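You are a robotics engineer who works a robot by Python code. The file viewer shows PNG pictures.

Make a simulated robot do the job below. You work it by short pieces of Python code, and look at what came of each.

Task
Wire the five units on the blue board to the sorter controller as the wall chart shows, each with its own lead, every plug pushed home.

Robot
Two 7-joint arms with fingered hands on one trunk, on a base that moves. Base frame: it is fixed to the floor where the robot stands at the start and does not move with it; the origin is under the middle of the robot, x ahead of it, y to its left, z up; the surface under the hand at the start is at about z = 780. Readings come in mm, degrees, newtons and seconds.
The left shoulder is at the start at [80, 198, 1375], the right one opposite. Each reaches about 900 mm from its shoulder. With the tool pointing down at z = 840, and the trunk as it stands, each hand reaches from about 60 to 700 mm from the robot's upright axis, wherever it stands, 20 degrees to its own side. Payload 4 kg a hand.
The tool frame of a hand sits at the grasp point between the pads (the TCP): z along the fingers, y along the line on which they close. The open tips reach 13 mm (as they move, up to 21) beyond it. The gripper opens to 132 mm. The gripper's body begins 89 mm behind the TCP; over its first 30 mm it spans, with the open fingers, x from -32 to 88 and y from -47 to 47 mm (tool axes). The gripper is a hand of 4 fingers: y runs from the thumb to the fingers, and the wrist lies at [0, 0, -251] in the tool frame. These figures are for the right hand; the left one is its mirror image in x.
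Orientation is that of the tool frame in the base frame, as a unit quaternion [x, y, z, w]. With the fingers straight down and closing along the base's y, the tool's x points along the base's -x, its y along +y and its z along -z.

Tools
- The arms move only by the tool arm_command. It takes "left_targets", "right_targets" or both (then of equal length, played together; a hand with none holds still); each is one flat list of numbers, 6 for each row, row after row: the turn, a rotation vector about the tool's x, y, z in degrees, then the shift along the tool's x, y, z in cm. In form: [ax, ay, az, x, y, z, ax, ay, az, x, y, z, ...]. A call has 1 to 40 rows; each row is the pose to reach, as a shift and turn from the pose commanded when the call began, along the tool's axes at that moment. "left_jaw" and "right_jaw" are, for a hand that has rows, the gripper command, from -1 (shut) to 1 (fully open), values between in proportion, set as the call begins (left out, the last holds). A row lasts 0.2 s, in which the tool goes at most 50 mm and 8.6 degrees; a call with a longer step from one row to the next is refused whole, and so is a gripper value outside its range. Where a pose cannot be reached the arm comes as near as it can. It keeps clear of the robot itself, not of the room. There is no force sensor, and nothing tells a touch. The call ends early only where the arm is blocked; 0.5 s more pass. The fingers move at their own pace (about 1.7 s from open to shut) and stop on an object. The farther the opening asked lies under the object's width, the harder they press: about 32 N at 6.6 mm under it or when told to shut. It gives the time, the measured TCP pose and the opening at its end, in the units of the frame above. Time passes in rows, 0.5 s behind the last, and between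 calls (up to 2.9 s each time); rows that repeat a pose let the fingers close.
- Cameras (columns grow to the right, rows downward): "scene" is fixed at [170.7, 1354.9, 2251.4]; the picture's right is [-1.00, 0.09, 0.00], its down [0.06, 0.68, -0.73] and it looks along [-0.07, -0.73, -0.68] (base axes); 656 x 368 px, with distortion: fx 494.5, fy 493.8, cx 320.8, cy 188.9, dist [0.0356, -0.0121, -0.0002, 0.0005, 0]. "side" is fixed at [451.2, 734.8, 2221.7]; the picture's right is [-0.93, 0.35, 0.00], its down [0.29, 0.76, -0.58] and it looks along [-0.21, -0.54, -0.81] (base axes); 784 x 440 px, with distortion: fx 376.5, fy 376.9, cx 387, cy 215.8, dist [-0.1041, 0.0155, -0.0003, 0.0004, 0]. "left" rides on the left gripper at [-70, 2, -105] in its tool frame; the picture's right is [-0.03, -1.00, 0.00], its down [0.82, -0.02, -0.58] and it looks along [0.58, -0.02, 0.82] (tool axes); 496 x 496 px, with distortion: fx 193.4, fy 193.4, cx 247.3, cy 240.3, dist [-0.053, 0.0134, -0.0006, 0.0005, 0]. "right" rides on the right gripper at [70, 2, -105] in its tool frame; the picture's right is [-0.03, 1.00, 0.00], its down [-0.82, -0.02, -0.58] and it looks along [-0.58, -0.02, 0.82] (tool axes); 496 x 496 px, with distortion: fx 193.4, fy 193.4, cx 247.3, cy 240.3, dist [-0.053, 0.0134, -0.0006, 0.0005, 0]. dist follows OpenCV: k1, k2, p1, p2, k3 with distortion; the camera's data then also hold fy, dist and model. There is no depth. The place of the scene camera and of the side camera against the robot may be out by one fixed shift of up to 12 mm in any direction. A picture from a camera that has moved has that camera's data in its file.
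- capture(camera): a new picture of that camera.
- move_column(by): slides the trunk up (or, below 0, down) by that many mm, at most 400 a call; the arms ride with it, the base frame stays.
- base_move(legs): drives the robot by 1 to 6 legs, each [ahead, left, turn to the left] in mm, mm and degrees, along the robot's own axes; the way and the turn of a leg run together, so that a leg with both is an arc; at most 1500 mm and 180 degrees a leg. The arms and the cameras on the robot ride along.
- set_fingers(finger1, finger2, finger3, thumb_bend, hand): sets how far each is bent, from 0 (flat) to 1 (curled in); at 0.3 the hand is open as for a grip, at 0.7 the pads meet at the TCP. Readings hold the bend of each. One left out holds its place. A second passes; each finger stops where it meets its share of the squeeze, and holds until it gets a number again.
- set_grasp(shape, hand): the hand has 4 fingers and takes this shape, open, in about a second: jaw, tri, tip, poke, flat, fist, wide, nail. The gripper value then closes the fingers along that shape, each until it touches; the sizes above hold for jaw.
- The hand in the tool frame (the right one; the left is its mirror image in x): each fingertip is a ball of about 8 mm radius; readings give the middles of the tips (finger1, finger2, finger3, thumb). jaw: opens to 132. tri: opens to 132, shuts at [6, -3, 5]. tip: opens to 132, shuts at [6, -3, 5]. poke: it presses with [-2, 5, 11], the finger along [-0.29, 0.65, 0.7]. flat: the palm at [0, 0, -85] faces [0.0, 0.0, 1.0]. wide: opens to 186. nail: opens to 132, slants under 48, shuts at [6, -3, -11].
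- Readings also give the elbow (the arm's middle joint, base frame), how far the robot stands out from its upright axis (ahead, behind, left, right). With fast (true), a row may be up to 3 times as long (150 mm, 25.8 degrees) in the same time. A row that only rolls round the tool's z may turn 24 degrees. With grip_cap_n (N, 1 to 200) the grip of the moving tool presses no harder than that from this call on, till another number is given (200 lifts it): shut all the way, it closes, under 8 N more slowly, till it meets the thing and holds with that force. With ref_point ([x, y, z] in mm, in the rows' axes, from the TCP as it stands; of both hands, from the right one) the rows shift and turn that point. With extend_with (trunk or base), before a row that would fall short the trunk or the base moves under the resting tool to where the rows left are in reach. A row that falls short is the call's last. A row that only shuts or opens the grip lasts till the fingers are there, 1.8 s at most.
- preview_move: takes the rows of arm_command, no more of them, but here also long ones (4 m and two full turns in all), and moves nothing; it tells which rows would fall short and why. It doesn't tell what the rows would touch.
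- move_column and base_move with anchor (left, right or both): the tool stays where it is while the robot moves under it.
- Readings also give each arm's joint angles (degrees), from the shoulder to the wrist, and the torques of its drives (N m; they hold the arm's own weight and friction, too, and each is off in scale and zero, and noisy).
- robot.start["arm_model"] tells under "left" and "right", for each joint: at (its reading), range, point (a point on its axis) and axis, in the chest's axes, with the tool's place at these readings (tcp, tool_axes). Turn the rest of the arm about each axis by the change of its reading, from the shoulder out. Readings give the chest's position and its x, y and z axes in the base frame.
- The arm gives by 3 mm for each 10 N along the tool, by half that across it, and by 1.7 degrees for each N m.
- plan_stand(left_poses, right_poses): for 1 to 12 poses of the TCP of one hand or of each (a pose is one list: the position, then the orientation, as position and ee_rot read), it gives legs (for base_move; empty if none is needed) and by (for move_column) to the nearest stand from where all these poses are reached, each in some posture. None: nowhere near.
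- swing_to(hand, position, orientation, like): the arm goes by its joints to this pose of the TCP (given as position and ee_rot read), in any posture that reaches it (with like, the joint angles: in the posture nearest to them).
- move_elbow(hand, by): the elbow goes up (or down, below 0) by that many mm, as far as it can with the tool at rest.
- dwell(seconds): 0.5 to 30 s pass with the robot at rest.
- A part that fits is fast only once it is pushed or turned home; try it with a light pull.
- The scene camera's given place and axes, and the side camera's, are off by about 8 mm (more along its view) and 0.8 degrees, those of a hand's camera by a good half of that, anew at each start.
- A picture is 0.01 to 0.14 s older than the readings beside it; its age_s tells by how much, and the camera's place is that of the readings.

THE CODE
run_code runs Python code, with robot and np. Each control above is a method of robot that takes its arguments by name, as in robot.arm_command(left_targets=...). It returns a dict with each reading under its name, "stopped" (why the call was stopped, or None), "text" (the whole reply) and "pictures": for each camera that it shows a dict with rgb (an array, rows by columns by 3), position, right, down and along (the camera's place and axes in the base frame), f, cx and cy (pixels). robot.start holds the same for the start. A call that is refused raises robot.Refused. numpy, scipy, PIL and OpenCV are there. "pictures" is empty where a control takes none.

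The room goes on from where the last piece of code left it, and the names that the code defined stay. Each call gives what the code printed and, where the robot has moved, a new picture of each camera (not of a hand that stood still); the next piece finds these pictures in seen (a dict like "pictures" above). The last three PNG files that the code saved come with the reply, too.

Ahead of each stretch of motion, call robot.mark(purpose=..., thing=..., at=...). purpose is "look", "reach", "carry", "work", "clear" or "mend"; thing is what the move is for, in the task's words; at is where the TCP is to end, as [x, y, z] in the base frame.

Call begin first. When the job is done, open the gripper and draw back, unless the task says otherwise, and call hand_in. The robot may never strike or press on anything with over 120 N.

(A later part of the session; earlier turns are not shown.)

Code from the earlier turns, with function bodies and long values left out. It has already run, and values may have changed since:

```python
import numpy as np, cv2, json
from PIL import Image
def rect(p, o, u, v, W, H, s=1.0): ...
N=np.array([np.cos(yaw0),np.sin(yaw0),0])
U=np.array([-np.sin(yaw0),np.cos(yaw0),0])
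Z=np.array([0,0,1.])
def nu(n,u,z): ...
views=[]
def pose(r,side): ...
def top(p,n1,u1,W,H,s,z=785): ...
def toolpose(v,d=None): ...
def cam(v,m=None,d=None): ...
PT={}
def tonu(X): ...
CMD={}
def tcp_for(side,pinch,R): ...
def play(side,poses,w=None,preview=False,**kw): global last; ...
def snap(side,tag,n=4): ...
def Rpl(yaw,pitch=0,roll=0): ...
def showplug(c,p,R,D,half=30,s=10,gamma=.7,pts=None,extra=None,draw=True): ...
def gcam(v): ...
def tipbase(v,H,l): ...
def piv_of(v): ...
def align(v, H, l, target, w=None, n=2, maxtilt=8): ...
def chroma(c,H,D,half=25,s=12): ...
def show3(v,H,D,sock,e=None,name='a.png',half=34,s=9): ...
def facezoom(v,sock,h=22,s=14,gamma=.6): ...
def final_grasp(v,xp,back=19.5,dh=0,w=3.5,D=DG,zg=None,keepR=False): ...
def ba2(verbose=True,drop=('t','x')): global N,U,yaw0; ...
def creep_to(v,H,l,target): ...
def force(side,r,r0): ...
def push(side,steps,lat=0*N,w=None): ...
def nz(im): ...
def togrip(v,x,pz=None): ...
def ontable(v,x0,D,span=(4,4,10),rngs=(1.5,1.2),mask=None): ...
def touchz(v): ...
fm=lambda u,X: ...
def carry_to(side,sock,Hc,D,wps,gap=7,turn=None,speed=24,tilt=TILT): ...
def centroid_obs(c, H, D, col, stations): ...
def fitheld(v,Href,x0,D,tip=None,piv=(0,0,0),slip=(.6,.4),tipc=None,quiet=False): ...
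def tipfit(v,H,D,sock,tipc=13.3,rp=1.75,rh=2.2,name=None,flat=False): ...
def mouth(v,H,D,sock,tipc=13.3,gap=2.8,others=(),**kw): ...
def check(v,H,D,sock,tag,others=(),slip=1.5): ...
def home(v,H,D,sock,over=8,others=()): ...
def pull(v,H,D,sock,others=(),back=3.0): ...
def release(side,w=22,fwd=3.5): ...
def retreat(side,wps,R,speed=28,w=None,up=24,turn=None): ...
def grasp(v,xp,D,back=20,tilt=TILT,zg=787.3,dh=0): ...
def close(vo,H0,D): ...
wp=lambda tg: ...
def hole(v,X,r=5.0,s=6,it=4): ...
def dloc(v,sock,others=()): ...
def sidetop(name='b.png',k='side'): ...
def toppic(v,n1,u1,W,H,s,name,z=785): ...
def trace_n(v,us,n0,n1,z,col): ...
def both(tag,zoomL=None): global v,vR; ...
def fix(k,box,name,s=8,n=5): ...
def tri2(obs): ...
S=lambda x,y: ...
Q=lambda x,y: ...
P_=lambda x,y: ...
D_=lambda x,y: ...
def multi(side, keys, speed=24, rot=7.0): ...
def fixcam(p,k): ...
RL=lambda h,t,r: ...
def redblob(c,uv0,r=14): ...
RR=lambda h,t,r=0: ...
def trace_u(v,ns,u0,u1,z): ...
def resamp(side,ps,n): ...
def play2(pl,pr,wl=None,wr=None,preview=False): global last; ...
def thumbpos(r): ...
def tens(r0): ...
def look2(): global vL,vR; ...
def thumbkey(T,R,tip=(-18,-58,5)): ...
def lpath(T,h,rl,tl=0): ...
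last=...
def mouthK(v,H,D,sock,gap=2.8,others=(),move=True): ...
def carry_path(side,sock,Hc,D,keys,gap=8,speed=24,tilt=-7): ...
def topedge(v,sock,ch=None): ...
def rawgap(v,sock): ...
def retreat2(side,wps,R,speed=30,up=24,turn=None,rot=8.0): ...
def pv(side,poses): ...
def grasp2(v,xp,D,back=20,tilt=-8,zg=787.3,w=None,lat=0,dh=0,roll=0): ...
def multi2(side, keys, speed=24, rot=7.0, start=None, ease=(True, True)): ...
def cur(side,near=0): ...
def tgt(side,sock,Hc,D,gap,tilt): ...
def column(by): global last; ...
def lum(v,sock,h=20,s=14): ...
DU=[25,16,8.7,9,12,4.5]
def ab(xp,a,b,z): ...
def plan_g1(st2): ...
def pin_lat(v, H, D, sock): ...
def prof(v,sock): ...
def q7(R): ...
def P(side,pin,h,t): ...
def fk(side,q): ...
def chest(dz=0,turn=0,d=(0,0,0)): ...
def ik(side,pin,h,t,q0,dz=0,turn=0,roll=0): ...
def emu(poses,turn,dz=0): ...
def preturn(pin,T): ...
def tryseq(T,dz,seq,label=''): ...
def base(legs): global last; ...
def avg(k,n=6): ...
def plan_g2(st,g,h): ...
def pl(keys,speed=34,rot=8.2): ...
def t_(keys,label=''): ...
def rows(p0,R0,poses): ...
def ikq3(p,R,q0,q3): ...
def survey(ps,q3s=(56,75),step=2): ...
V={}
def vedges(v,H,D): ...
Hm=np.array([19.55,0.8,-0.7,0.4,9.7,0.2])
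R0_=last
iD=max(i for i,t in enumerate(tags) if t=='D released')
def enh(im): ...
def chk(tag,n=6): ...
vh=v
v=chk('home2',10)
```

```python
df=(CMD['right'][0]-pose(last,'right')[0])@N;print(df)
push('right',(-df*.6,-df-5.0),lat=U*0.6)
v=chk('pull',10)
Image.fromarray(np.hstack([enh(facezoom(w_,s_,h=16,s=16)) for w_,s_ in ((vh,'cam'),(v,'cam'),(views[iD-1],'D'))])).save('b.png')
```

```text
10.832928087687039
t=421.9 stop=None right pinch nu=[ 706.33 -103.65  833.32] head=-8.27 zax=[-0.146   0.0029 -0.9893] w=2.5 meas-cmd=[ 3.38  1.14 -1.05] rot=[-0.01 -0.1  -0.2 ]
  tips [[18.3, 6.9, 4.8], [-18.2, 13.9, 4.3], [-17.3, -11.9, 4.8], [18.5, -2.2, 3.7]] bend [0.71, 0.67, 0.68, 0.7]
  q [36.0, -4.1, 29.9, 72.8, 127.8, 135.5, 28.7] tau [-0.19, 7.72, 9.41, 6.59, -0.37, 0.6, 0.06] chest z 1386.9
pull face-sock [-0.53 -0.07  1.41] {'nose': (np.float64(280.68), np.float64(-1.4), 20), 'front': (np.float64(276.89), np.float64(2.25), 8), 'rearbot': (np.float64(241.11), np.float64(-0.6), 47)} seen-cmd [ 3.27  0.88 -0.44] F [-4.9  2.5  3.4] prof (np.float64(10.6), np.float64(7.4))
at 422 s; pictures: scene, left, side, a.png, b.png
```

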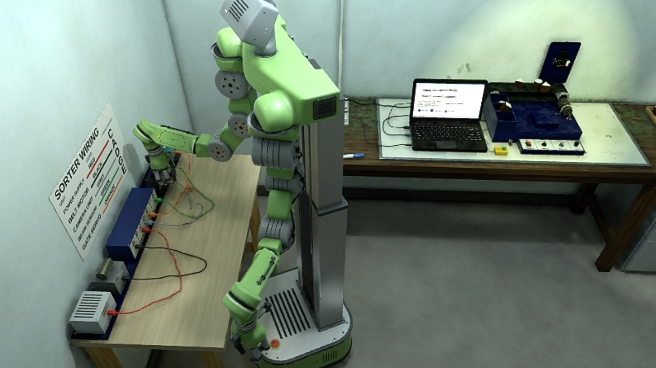

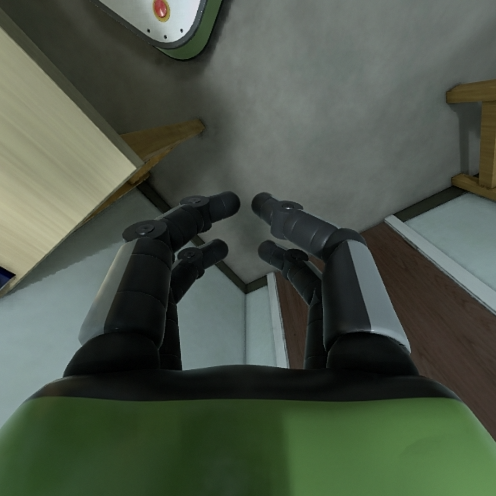

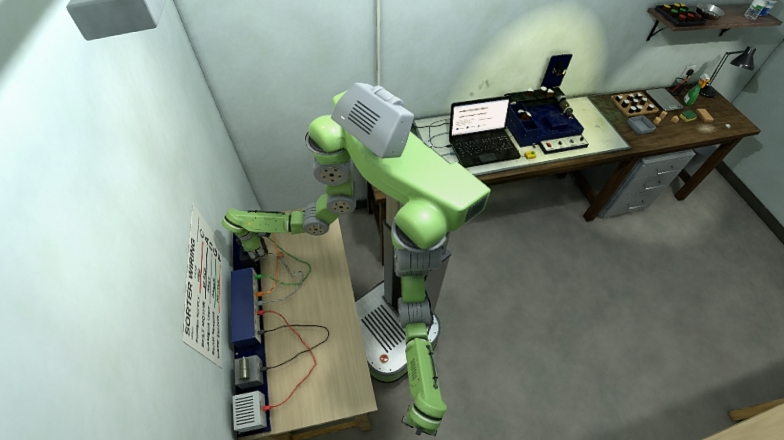

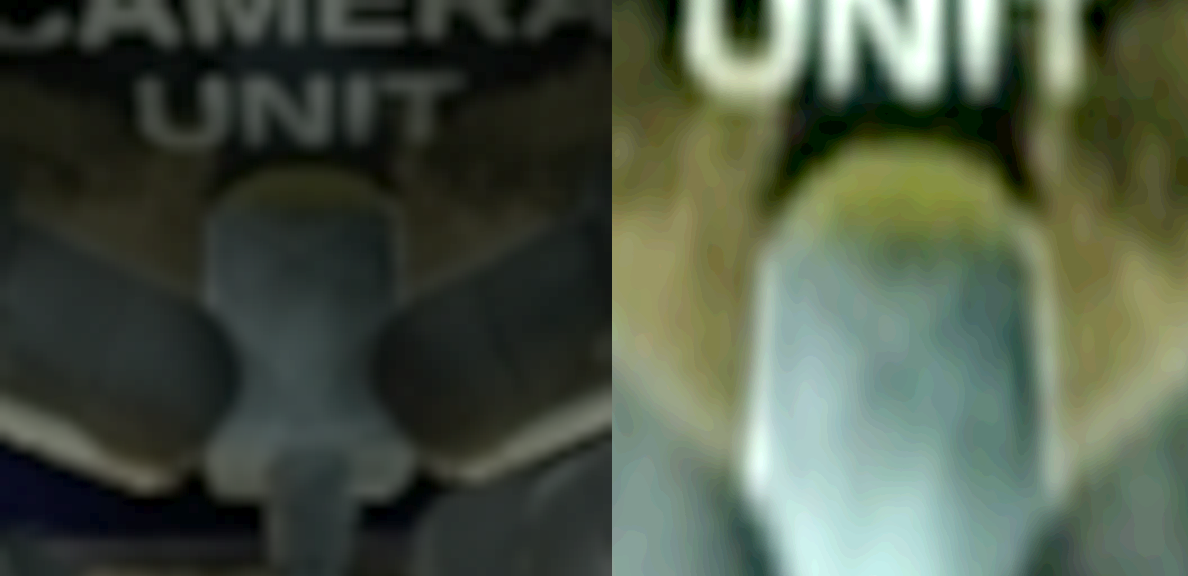

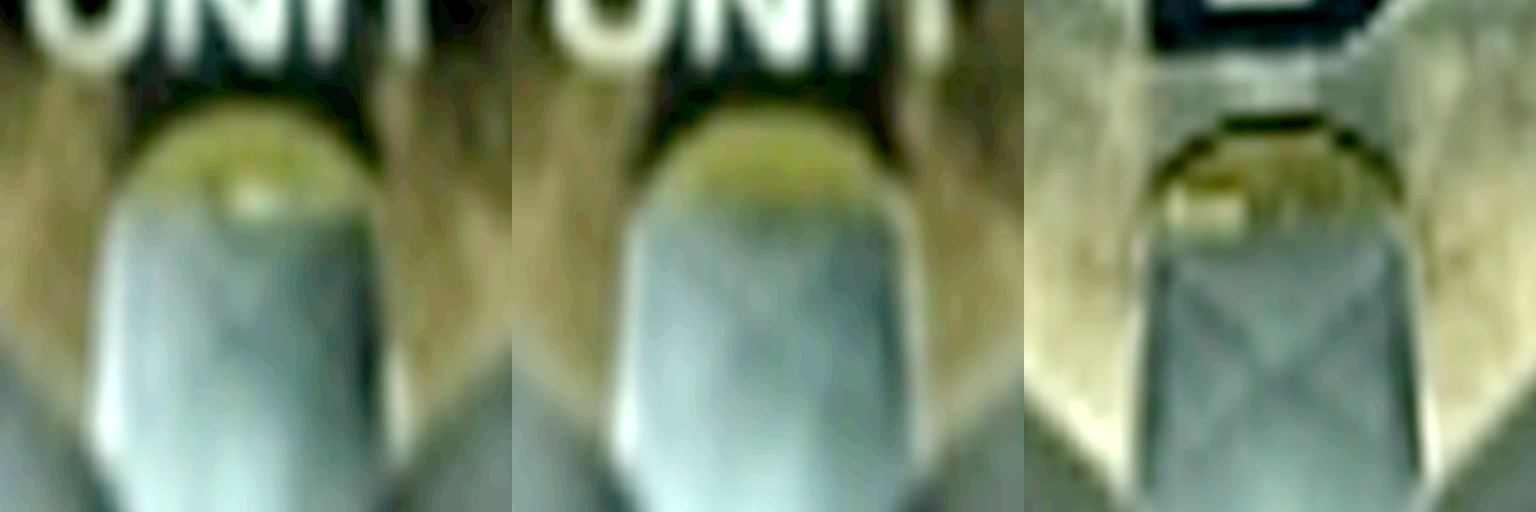

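```python
st=cur('right',0);st=(st[0]+N*3.3,)+st[1:]
robot.mark(purpose='clear',thing='grey plug in the camera unit',at=tcp_for('right',nu(600,-125,975),RR(0,-8)).tolist())
release('right',w=27,fwd=3.3)
print(last['right_fingertips']);assert last['right_gripper_width']>20
st=cur('right',0)
p1=pl([(st[0]+Z*24-N*2,0,-8,0),(st[0]+Z*50-N*25,0,-8,0)],speed=22)
play('right',p1)
v1=snap('right','cam released',6)
st=cur('right',0)
p2=pl([(nu(650,-110,925),0,-8,0),(nu(605,-125,970),0,-8,0)],speed=26)
t=pv('right',p2);print(t);survey(p2,q3s=(30,45),step=3)
assert t.startswith('every') and not last['stopped']
play2([CMD['left']]*len(p2),p2,wl=132,wr=132)
v2=snap('right','end',8)
sidetop('a.png')
Image.fromarray(np.hstack([enh(facezoom(v1,s_,h=30,s=6)) for s_ in ('E','G','cam','beam','servo')])).save('b.png')
```

```text
t=422.4 stop=None right pinch nu=[ 706.44 -103.72  833.72] head=-8.26 zax=[-0.1461  0.0049 -0.9893] w=2.5 meas-cmd=[ 0.19  1.05 -0.65] rot=[ 0.1  -0.09 -0.21]
  tips [[18.3, 6.9, 4.8], [-18.2, 13.9, 4.3], [-17.3, -11.9, 4.8], [18.5, -2.2, 3.7]] bend [0.71, 0.67, 0.68, 0.7]
  q [36.0, -3.6, 29.6, 72.3, 127.9, 135.4, 28.8] tau [-0.9, 9.81, 9.88, 6.67, -0.35, 0.16, 0.17] chest z 1385.8
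t=423.5 stop=None right pinch nu=[ 705.87 -103.94  836.66] head=-8.39 zax=[-0.144   0.0032 -0.9896] w=26.8 meas-cmd=[-0.39  0.88  2.25] rot=[-0.02 -0.22 -0.31]
  tips [[18.1, 21.8, 5.3], [-18.8, 21.4, 5.1], [-18.1, -21.7, 5.4], [18.3, -21.7, 5.0]] bend [0.62, 0.62, 0.61, 0.62]
  q [36.0, -3.7, 29.7, 72.4, 127.9, 135.5, 28.8] tau [-1.05, 10.06, 10.3, 6.84, -0.21, -0.06, 0.07] chest z 1384.9
[[18.1, 21.8, 5.3], [-18.8, 21.4, 5.1], [-18.1, -21.7, 5.4], [18.3, -21.7, 5.0]]
t=424.7 stop=None right pinch nu=[ 680.7  -104.23  884.27] head=-7.69 zax=[-0.132   0.0011 -0.9912] w=27.1 meas-cmd=[-0.58  0.48 -0.2 ] rot=[ 0.06 -0.41  0.05]
  tips [[18.1, 21.8, 5.3], [-18.8, 21.4, 5.1], [-18.1, -21.7, 5.4], [18.3, -21.7, 5.0]] bend [0.62, 0.62, 0.62, 0.62]
  q [36.7, -13.9, 42.7, 77.0, 117.1, 149.3, 16.8] tau [-1.53, 8.96, 10.63, 6.67, -0.23, -0.07, 0.05] chest z 1385.3
right hand would fall short: row 5, 6 (row 5: the arm would meet the robot's body; short by 11.0 mm and 0.0 degrees; no clear posture reaches the last pose from here; it does with the base 100.0 mm ahead and 0.0 to the left; it does with the tool turned by [15.0, -2.0, -2.0] degrees about the base axes; with extend_with the robot looks for a place from which the rows are in reach)
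q3 30
1 [ 674. -106.  894.] [ 37.  -8.  30.  89. 100. 168.  -1.] J3 [  60. -185. -166.]
4 [ 629. -117.  946.] [ 40. -20.  35. 104.  87. 180. -16.] J3 [  34. -161. -157.]
6 [ 605. -125.  970.] [ 43. -27.  37. 112.  87. 180. -19.] J3 [  23. -147. -150.]
q3 45
1 [ 674. -106.  894.] [ 37. -16.  45.  78. 112. 155.  12.] J3 [  43. -172. -162.]
4 [ 629. -117.  946.] [ 40. -26.  49.  93.  87. 180. -16.] J3 [  22. -151. -151.]
6 [ 605. -125.  970.] [ 43. -33.  52. 101.  87. 180. -19.] J3 [  11. -136. -141.]
Traceback (most recent call last):
  File "code244", line 12, in <module>
    assert t.startswith('every') and not last['stopped']
           ^^^^^^^^^^^^^^^^^^^^^^^^^^^^^^^^^^^^^^^^^^^^^
AssertionError
at 425 s; pictures: scene, right, side
```

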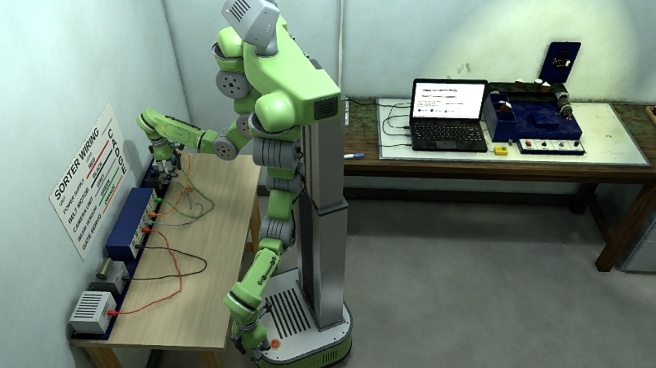

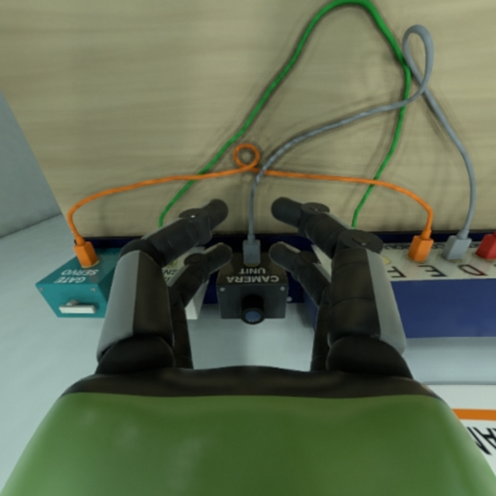

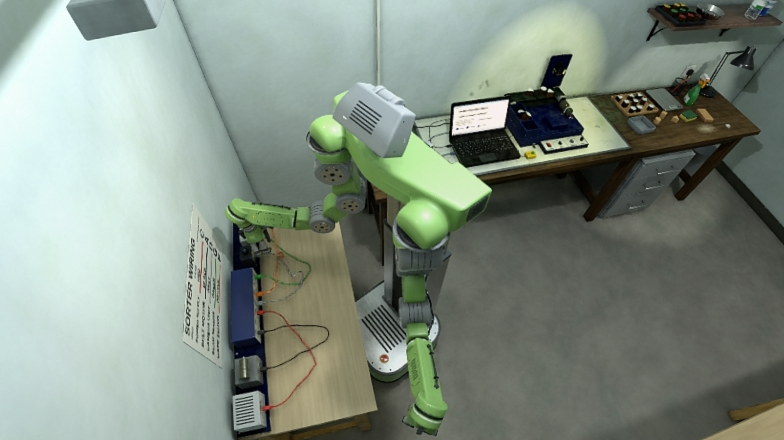

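```python
st=cur('right',0)
for lbl,keys in (('L',[(nu(655,-40,915),5,-6,0),(nu(575,140,935),20,-2,0)]),('L2',[(nu(655,-20,915),5,-6,0),(nu(560,200,935),25,-2,0)]),('R',[(nu(640,-170,910),-8,-5,0),(nu(560,-290,930),-25,0,0)])):
    p2=pl(keys,speed=26);print(lbl,len(p2),pv('right',p2));survey(p2,q3s=(50,),step=3)
```

```text
L 13 every row is in reach
q3 50
1 [679. -99. 887.] [ 36. -18.  50.  72. 119. 147.  19.] J3 [  38. -169. -160.]
4 [655. -40. 910.] [ 27. -24.  50.  85. 110. 158.  14.] J3 [  17. -168. -153.]
7 [625.  27. 922.] [ 14. -29.  50.  93. 107. 162.  18.] J3 [  -2. -178. -146.]
10 [595.  94. 930.] [ -0. -32.  50.  97. 108. 163.  26.] J3 [ -10. -199. -143.]
13 [575. 140. 935.] [-10. -31.  50.  97. 108. 162.  33.] J3 [  -7. -214. -144.]
L2 16 every row is in reach
q3 50
1 [ 680. -100.  886.] [ 36. -17.  50.  72. 119. 147.  19.] J3 [  38. -169. -160.]
4 [661. -43. 905.] [ 27. -23.  50.  82. 112. 156.  17.] J3 [  21. -169. -155.]
7 [635.  25. 918.] [ 15. -27.  50.  90. 108. 161.  19.] J3 [   4. -179. -149.]
10 [606.  92. 925.] [  1. -29.  50.  93. 108. 162.  26.] J3 [  -4. -197. -146.]
13 [577. 160. 931.] [-12. -28.  50.  93. 108. 162.  34.] J3 [   1. -216. -148.]
16 [560. 200. 935.] [-20. -26.  50.  91. 109. 161.  39.] J3 [  10. -224. -151.]
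R 11 every row is in reach
q3 50
1 [ 678. -111.  887.] [ 38. -17.  50.  72. 119. 147.  18.] J3 [  39. -168. -160.]
4 [ 642. -167.  907.] [ 48. -22.  50.  82. 115. 152.  10.] J3 [  37. -151. -155.]
7 [ 602. -227.  919.] [ 61. -25.  50.  87. 114. 153.   5.] J3 [  45. -137. -153.]
10 [ 564. -284.  929.] [ 73. -24.  50.  88. 117. 152.   3.] J3 [  59. -133. -153.]
11 [ 560. -290.  930.] [ 75. -24.  50.  88. 117. 152.   2.] J3 [  61. -133. -153.]
at 425 s; pictures: scene, side
```

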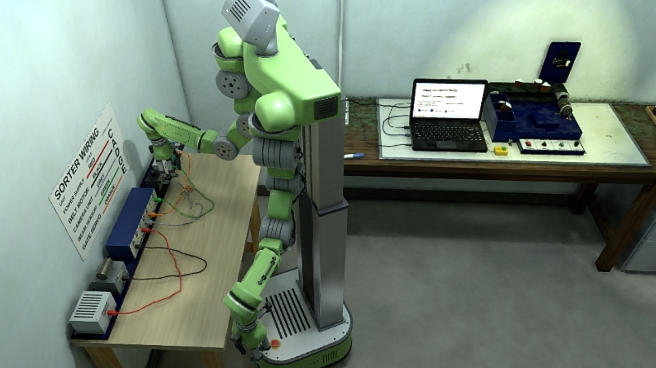

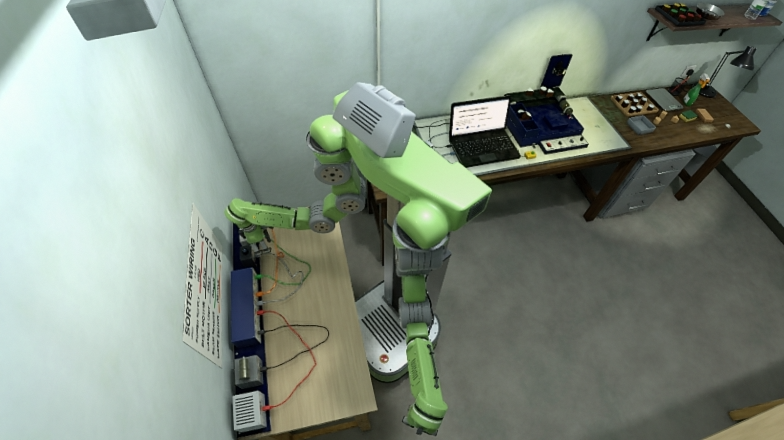

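```python
p2=pl([(nu(662,-20,908),0,-7,0),(nu(570,200,922),0,-5,0)],speed=28);t=pv('right',p2);print(len(p2),t);survey(p2,q3s=(50,),step=3)
assert t.startswith('every')
robot.mark(purpose='clear',thing='the wired board',at=p2[-1][0].tolist())
play2([CMD['left']]*len(p2),p2,wl=132,wr=132)
v2=snap('right','end',10)
sidetop('a.png')
Image.fromarray(np.vstack([np.hstack([enh(facezoom(v2,s_,h=34,s=4)) for s_ in ('pw','belt','A','C','D')]),np.hstack([enh(facezoom(w_,s_,h=34,s=4)) for w_,s_ in ((v2,'E'),(v2,'G'),(v1,'cam'),(V['cam gap'],'beam'),(V['cam gap'],'servo'))])])).save('b.png')
Image.fromarray(cv2.resize(np.ascontiguousarray(cam(v2)['rgb'][::-1,::-1]).astype(np.uint8),None,fx=3,fy=3,interpolation=cv2.INTER_CUBIC)[300:1100]).save('c.png')
```

```text
15 every row is in reach
q3 50
1 [680. -99. 886.] [ 36. -17.  50.  72. 119. 147.  20.] J3 [  38. -169. -160.]
4 [664. -35. 902.] [ 26. -22.  50.  80. 113. 156.  23.] J3 [  23. -171. -156.]
7 [638.  37. 911.] [ 13. -26.  50.  86. 111. 160.  32.] J3 [   8. -182. -151.]
10 [608. 108. 916.] [ -1. -27.  50.  89. 112. 160.  46.] J3 [   3. -199. -150.]
13 [579. 179. 921.] [-14. -25.  50.  87. 115. 158.  62.] J3 [  11. -216. -153.]
15 [570. 200. 922.] [-18. -23.  50.  86. 116. 157.  67.] J3 [  16. -219. -154.]
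t=428.5 stop=None left pinch nu=[228.6  696.49 929.58] head=47.03 zax=[ 0.0007 -0.0089 -1.    ] w=131.0 meas-cmd=[-1.28  0.53 -1.  ] rot=[-0.   -0.   -0.11]
  tips [[-18.0, 74.0, 5.5], [18.2, 73.8, 5.8], [17.6, -73.7, 4.5], [-18.5, -73.8, 5.2]] bend [0.3, 0.3, 0.3, 0.3]
  q [55.5, -19.6, 51.9, 79.8, 120.4, 147.5, 4.3] tau [-0.68, 7.41, 10.64, 5.84, -0.16, 0.1, 0.01] chest z 1386.4
t=428.5 stop=None right pinch nu=[569.31 198.68 922.34] head=-7.57 zax=[-0.0821  0.0004 -0.9966] w=131.5 meas-cmd=[-0.73 -1.38  0.25] rot=[ 0.03 -0.29  0.17]
  tips [[18.2, 73.4, 5.0], [-18.5, 73.7, 5.5], [-18.2, -74.5, 5.3], [18.3, -73.6, 5.7]] bend [0.3, 0.3, 0.3, 0.3]
  q [-17.9, -18.5, 39.8, 93.6, 108.6, 164.9, 59.6] tau [-0.79, 7.19, 9.48, 6.91, -0.02, -0.11, 0.05] chest z 1386.4
at 429 s; pictures: scene, right, left, side, a.png, b.png, c.png
```

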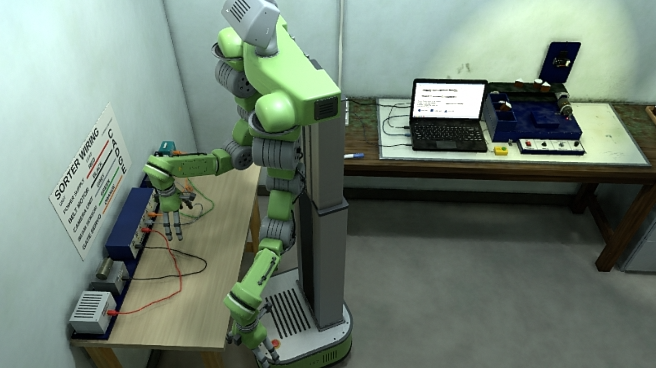

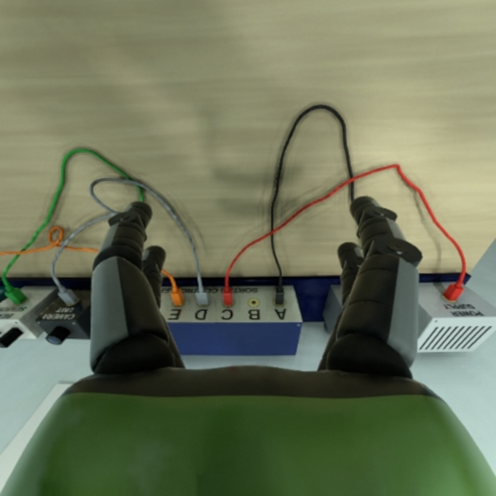

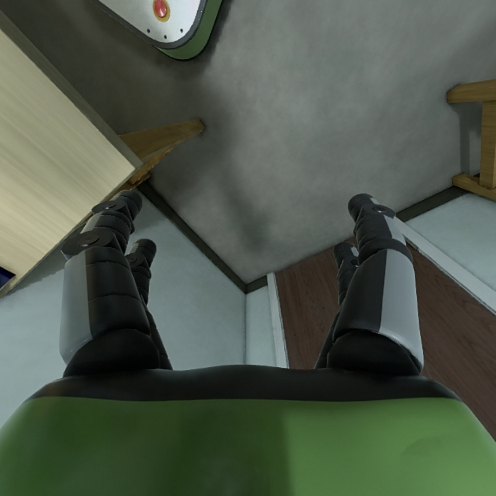

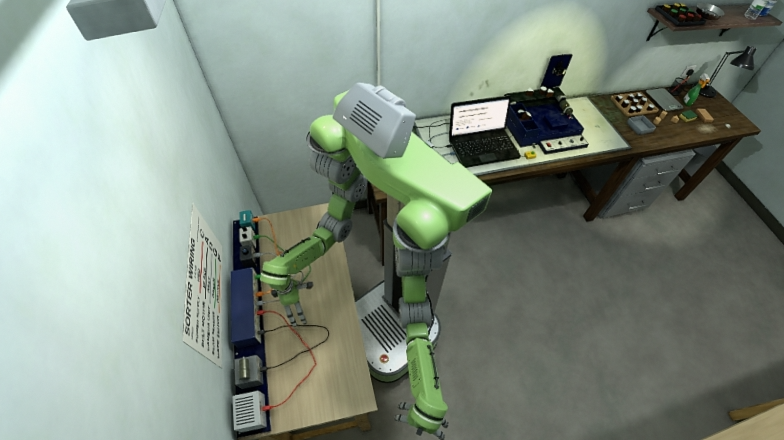

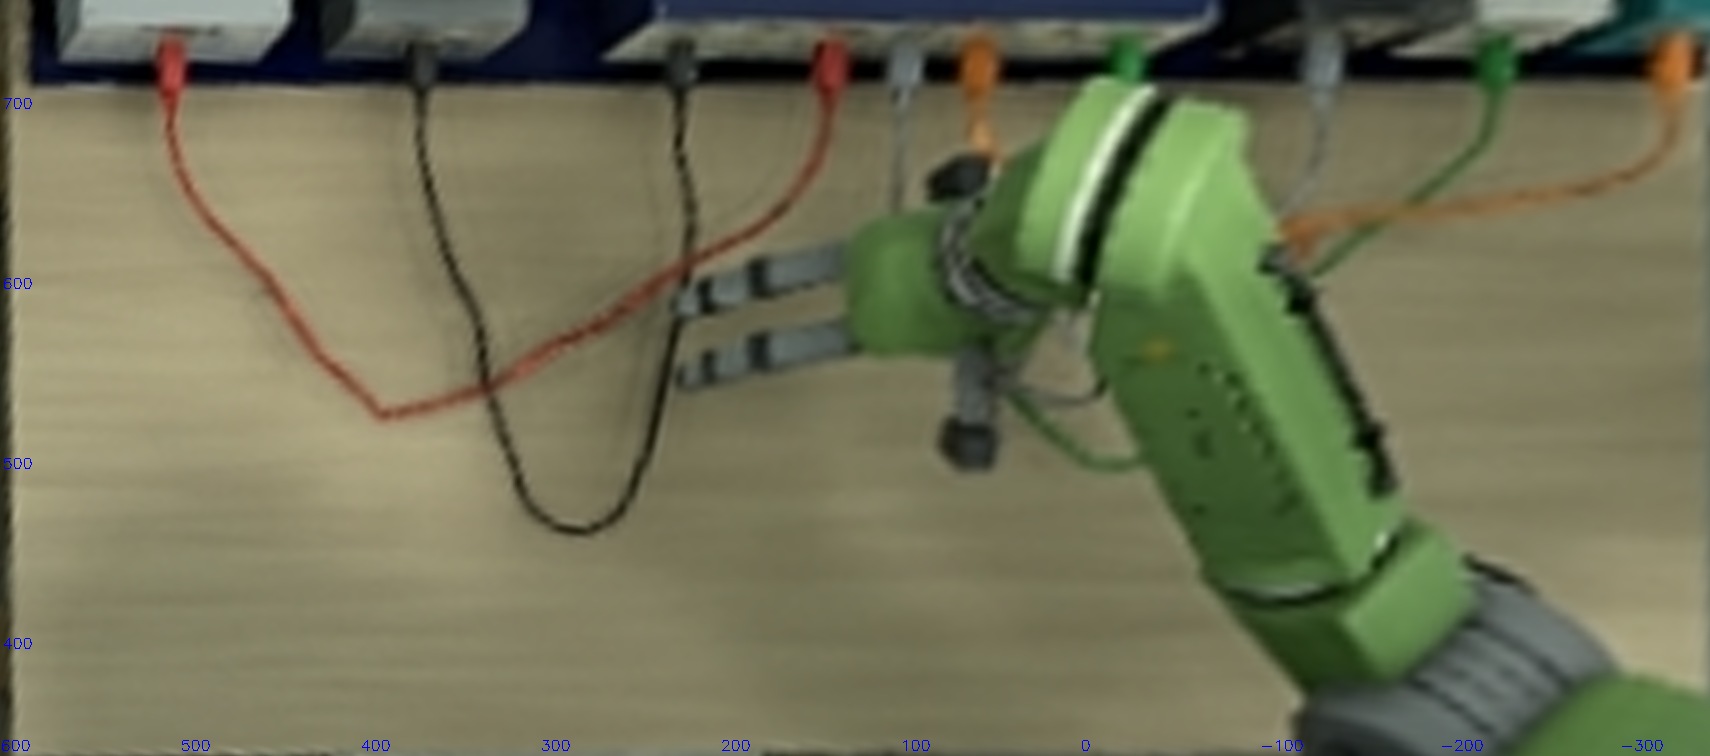

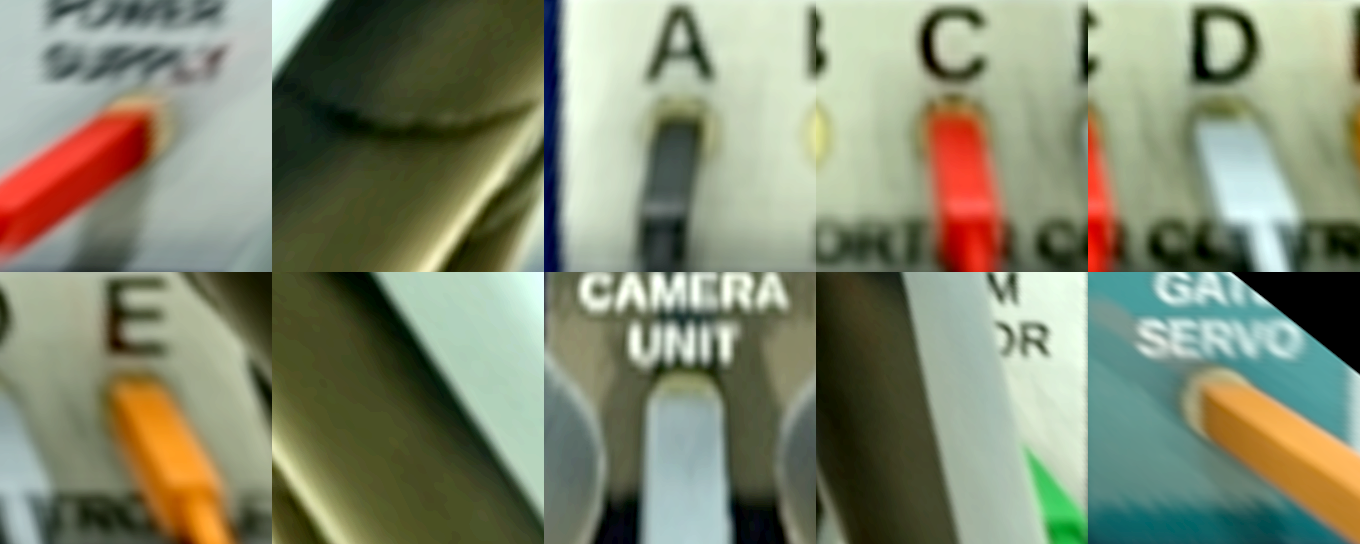

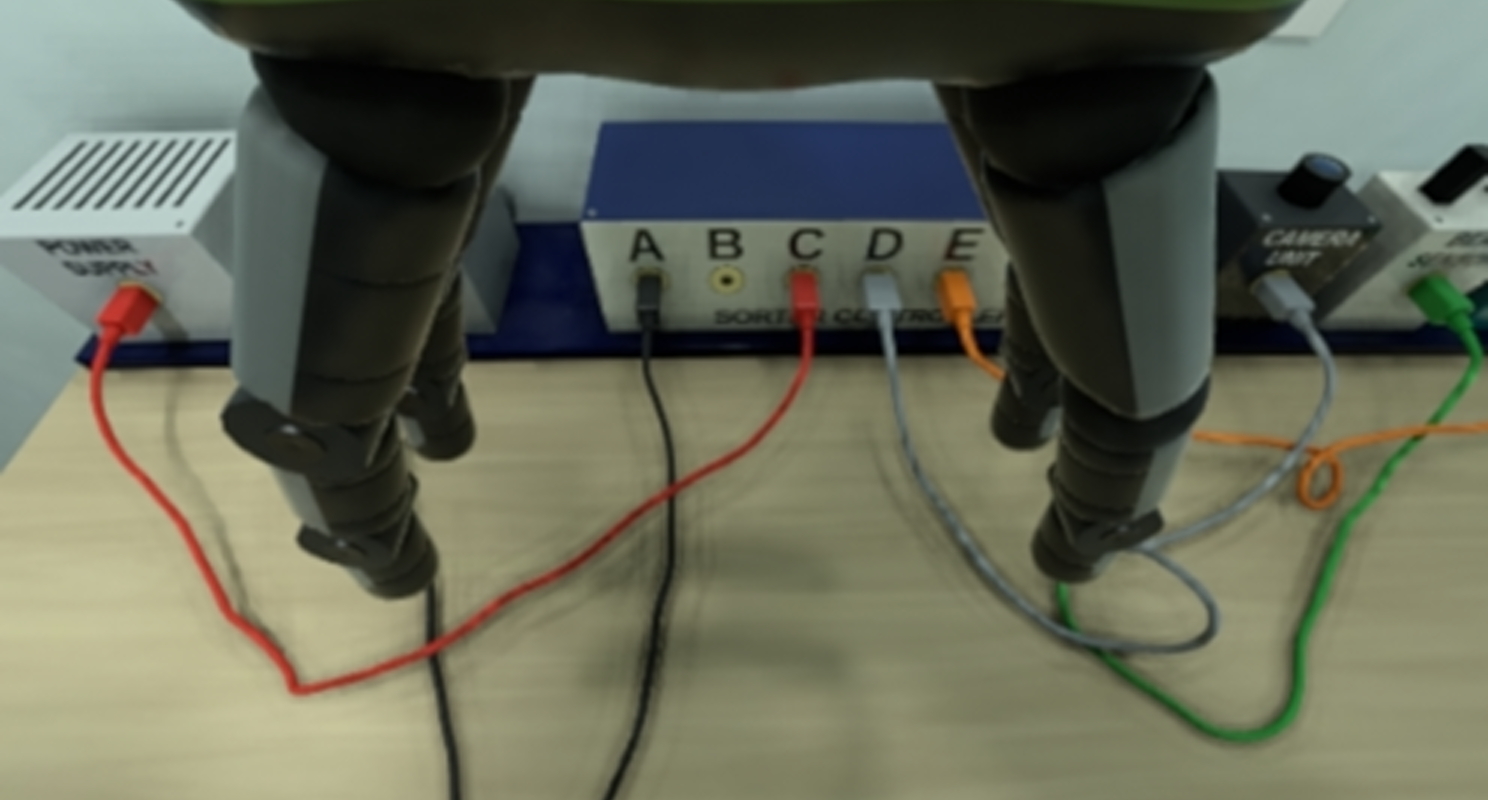

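```python
vp=[w_ for w_ in views if w_['tag']=='pull'][-1]
ps_=avg('scene',10);pd_=avg('side',10)
row=[enh(facezoom(vp,s_,h=34,s=5)) for s_ in ('G','beam','servo','E')]
Image.fromarray(np.hstack(row)).save('a.png')
Image.fromarray(top(pd_,790,580,920,140,2,z=829)).save('b.png')
ch=rect(pd_,nu(815,430,1270),-U,-Z,620,380,2)
Image.fromarray(ch).save('c.png')
```

```text
at 429 s; pictures: a.png, b.png, c.png
```

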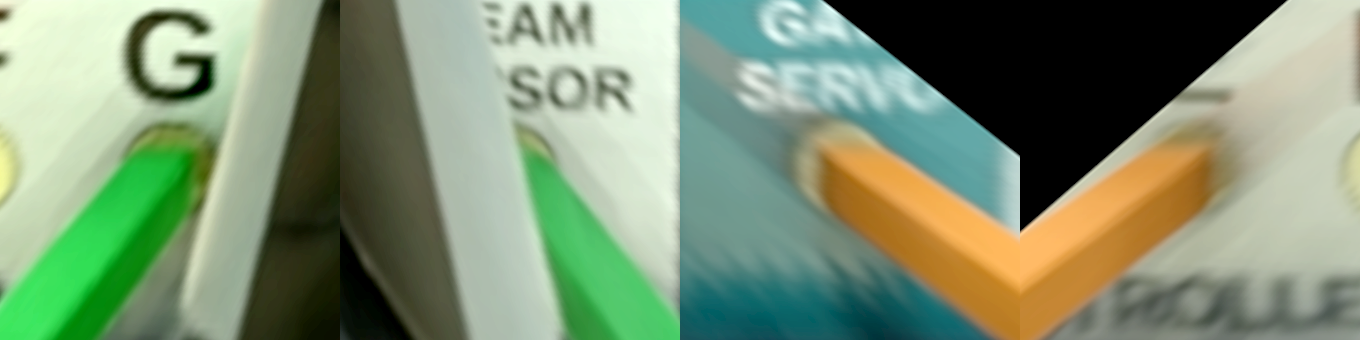

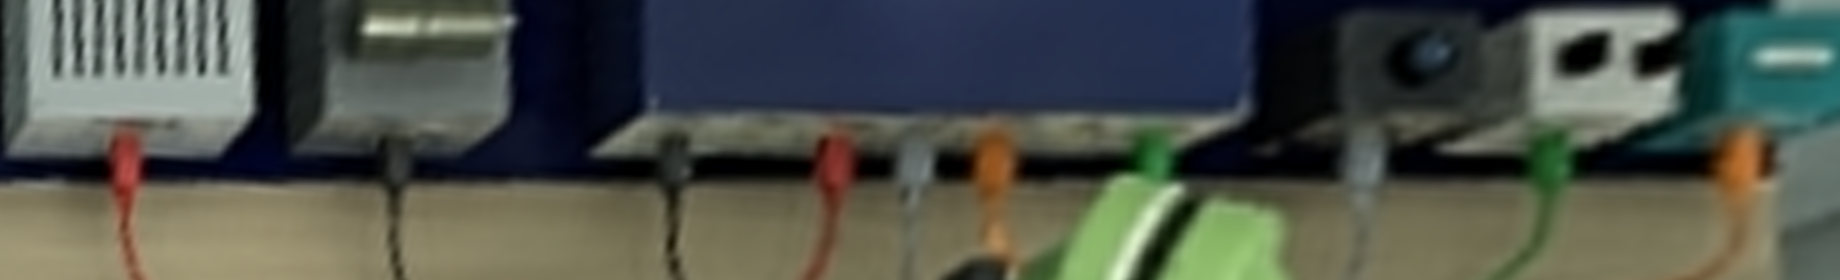

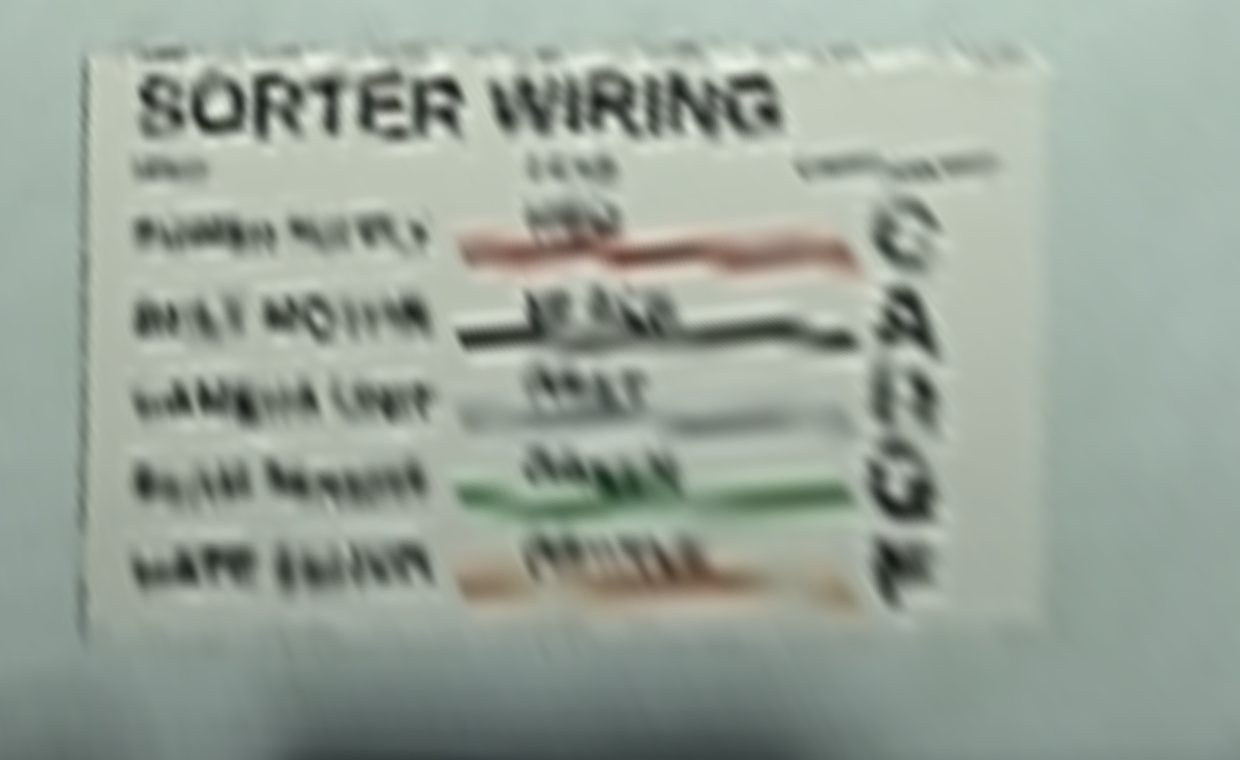

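```python
ps_=avg('scene',16)
Image.fromarray(rect(ps_,nu(815,430,1270),-U,-Z,620,380,2)).save('a.png')
```

```text
at 429 s; pictures: a.png
```

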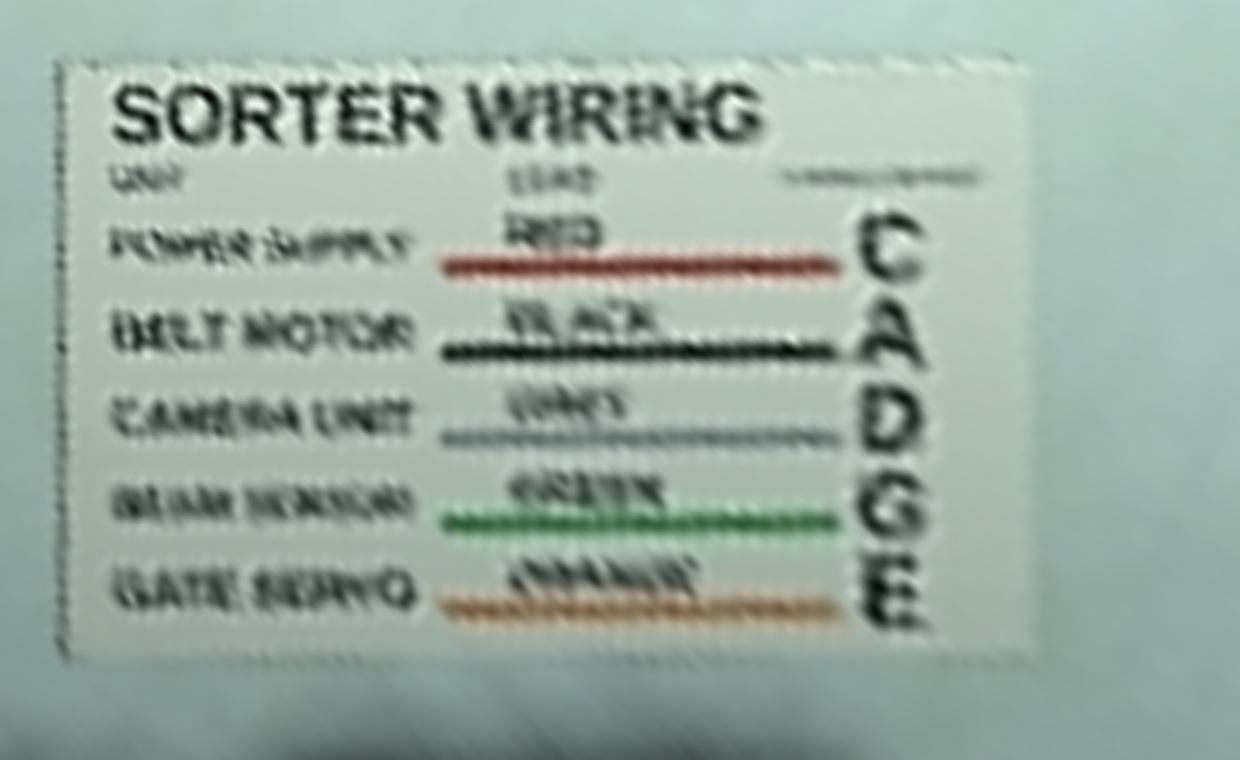

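Request:
hand_in()

```text
Handed in.
```

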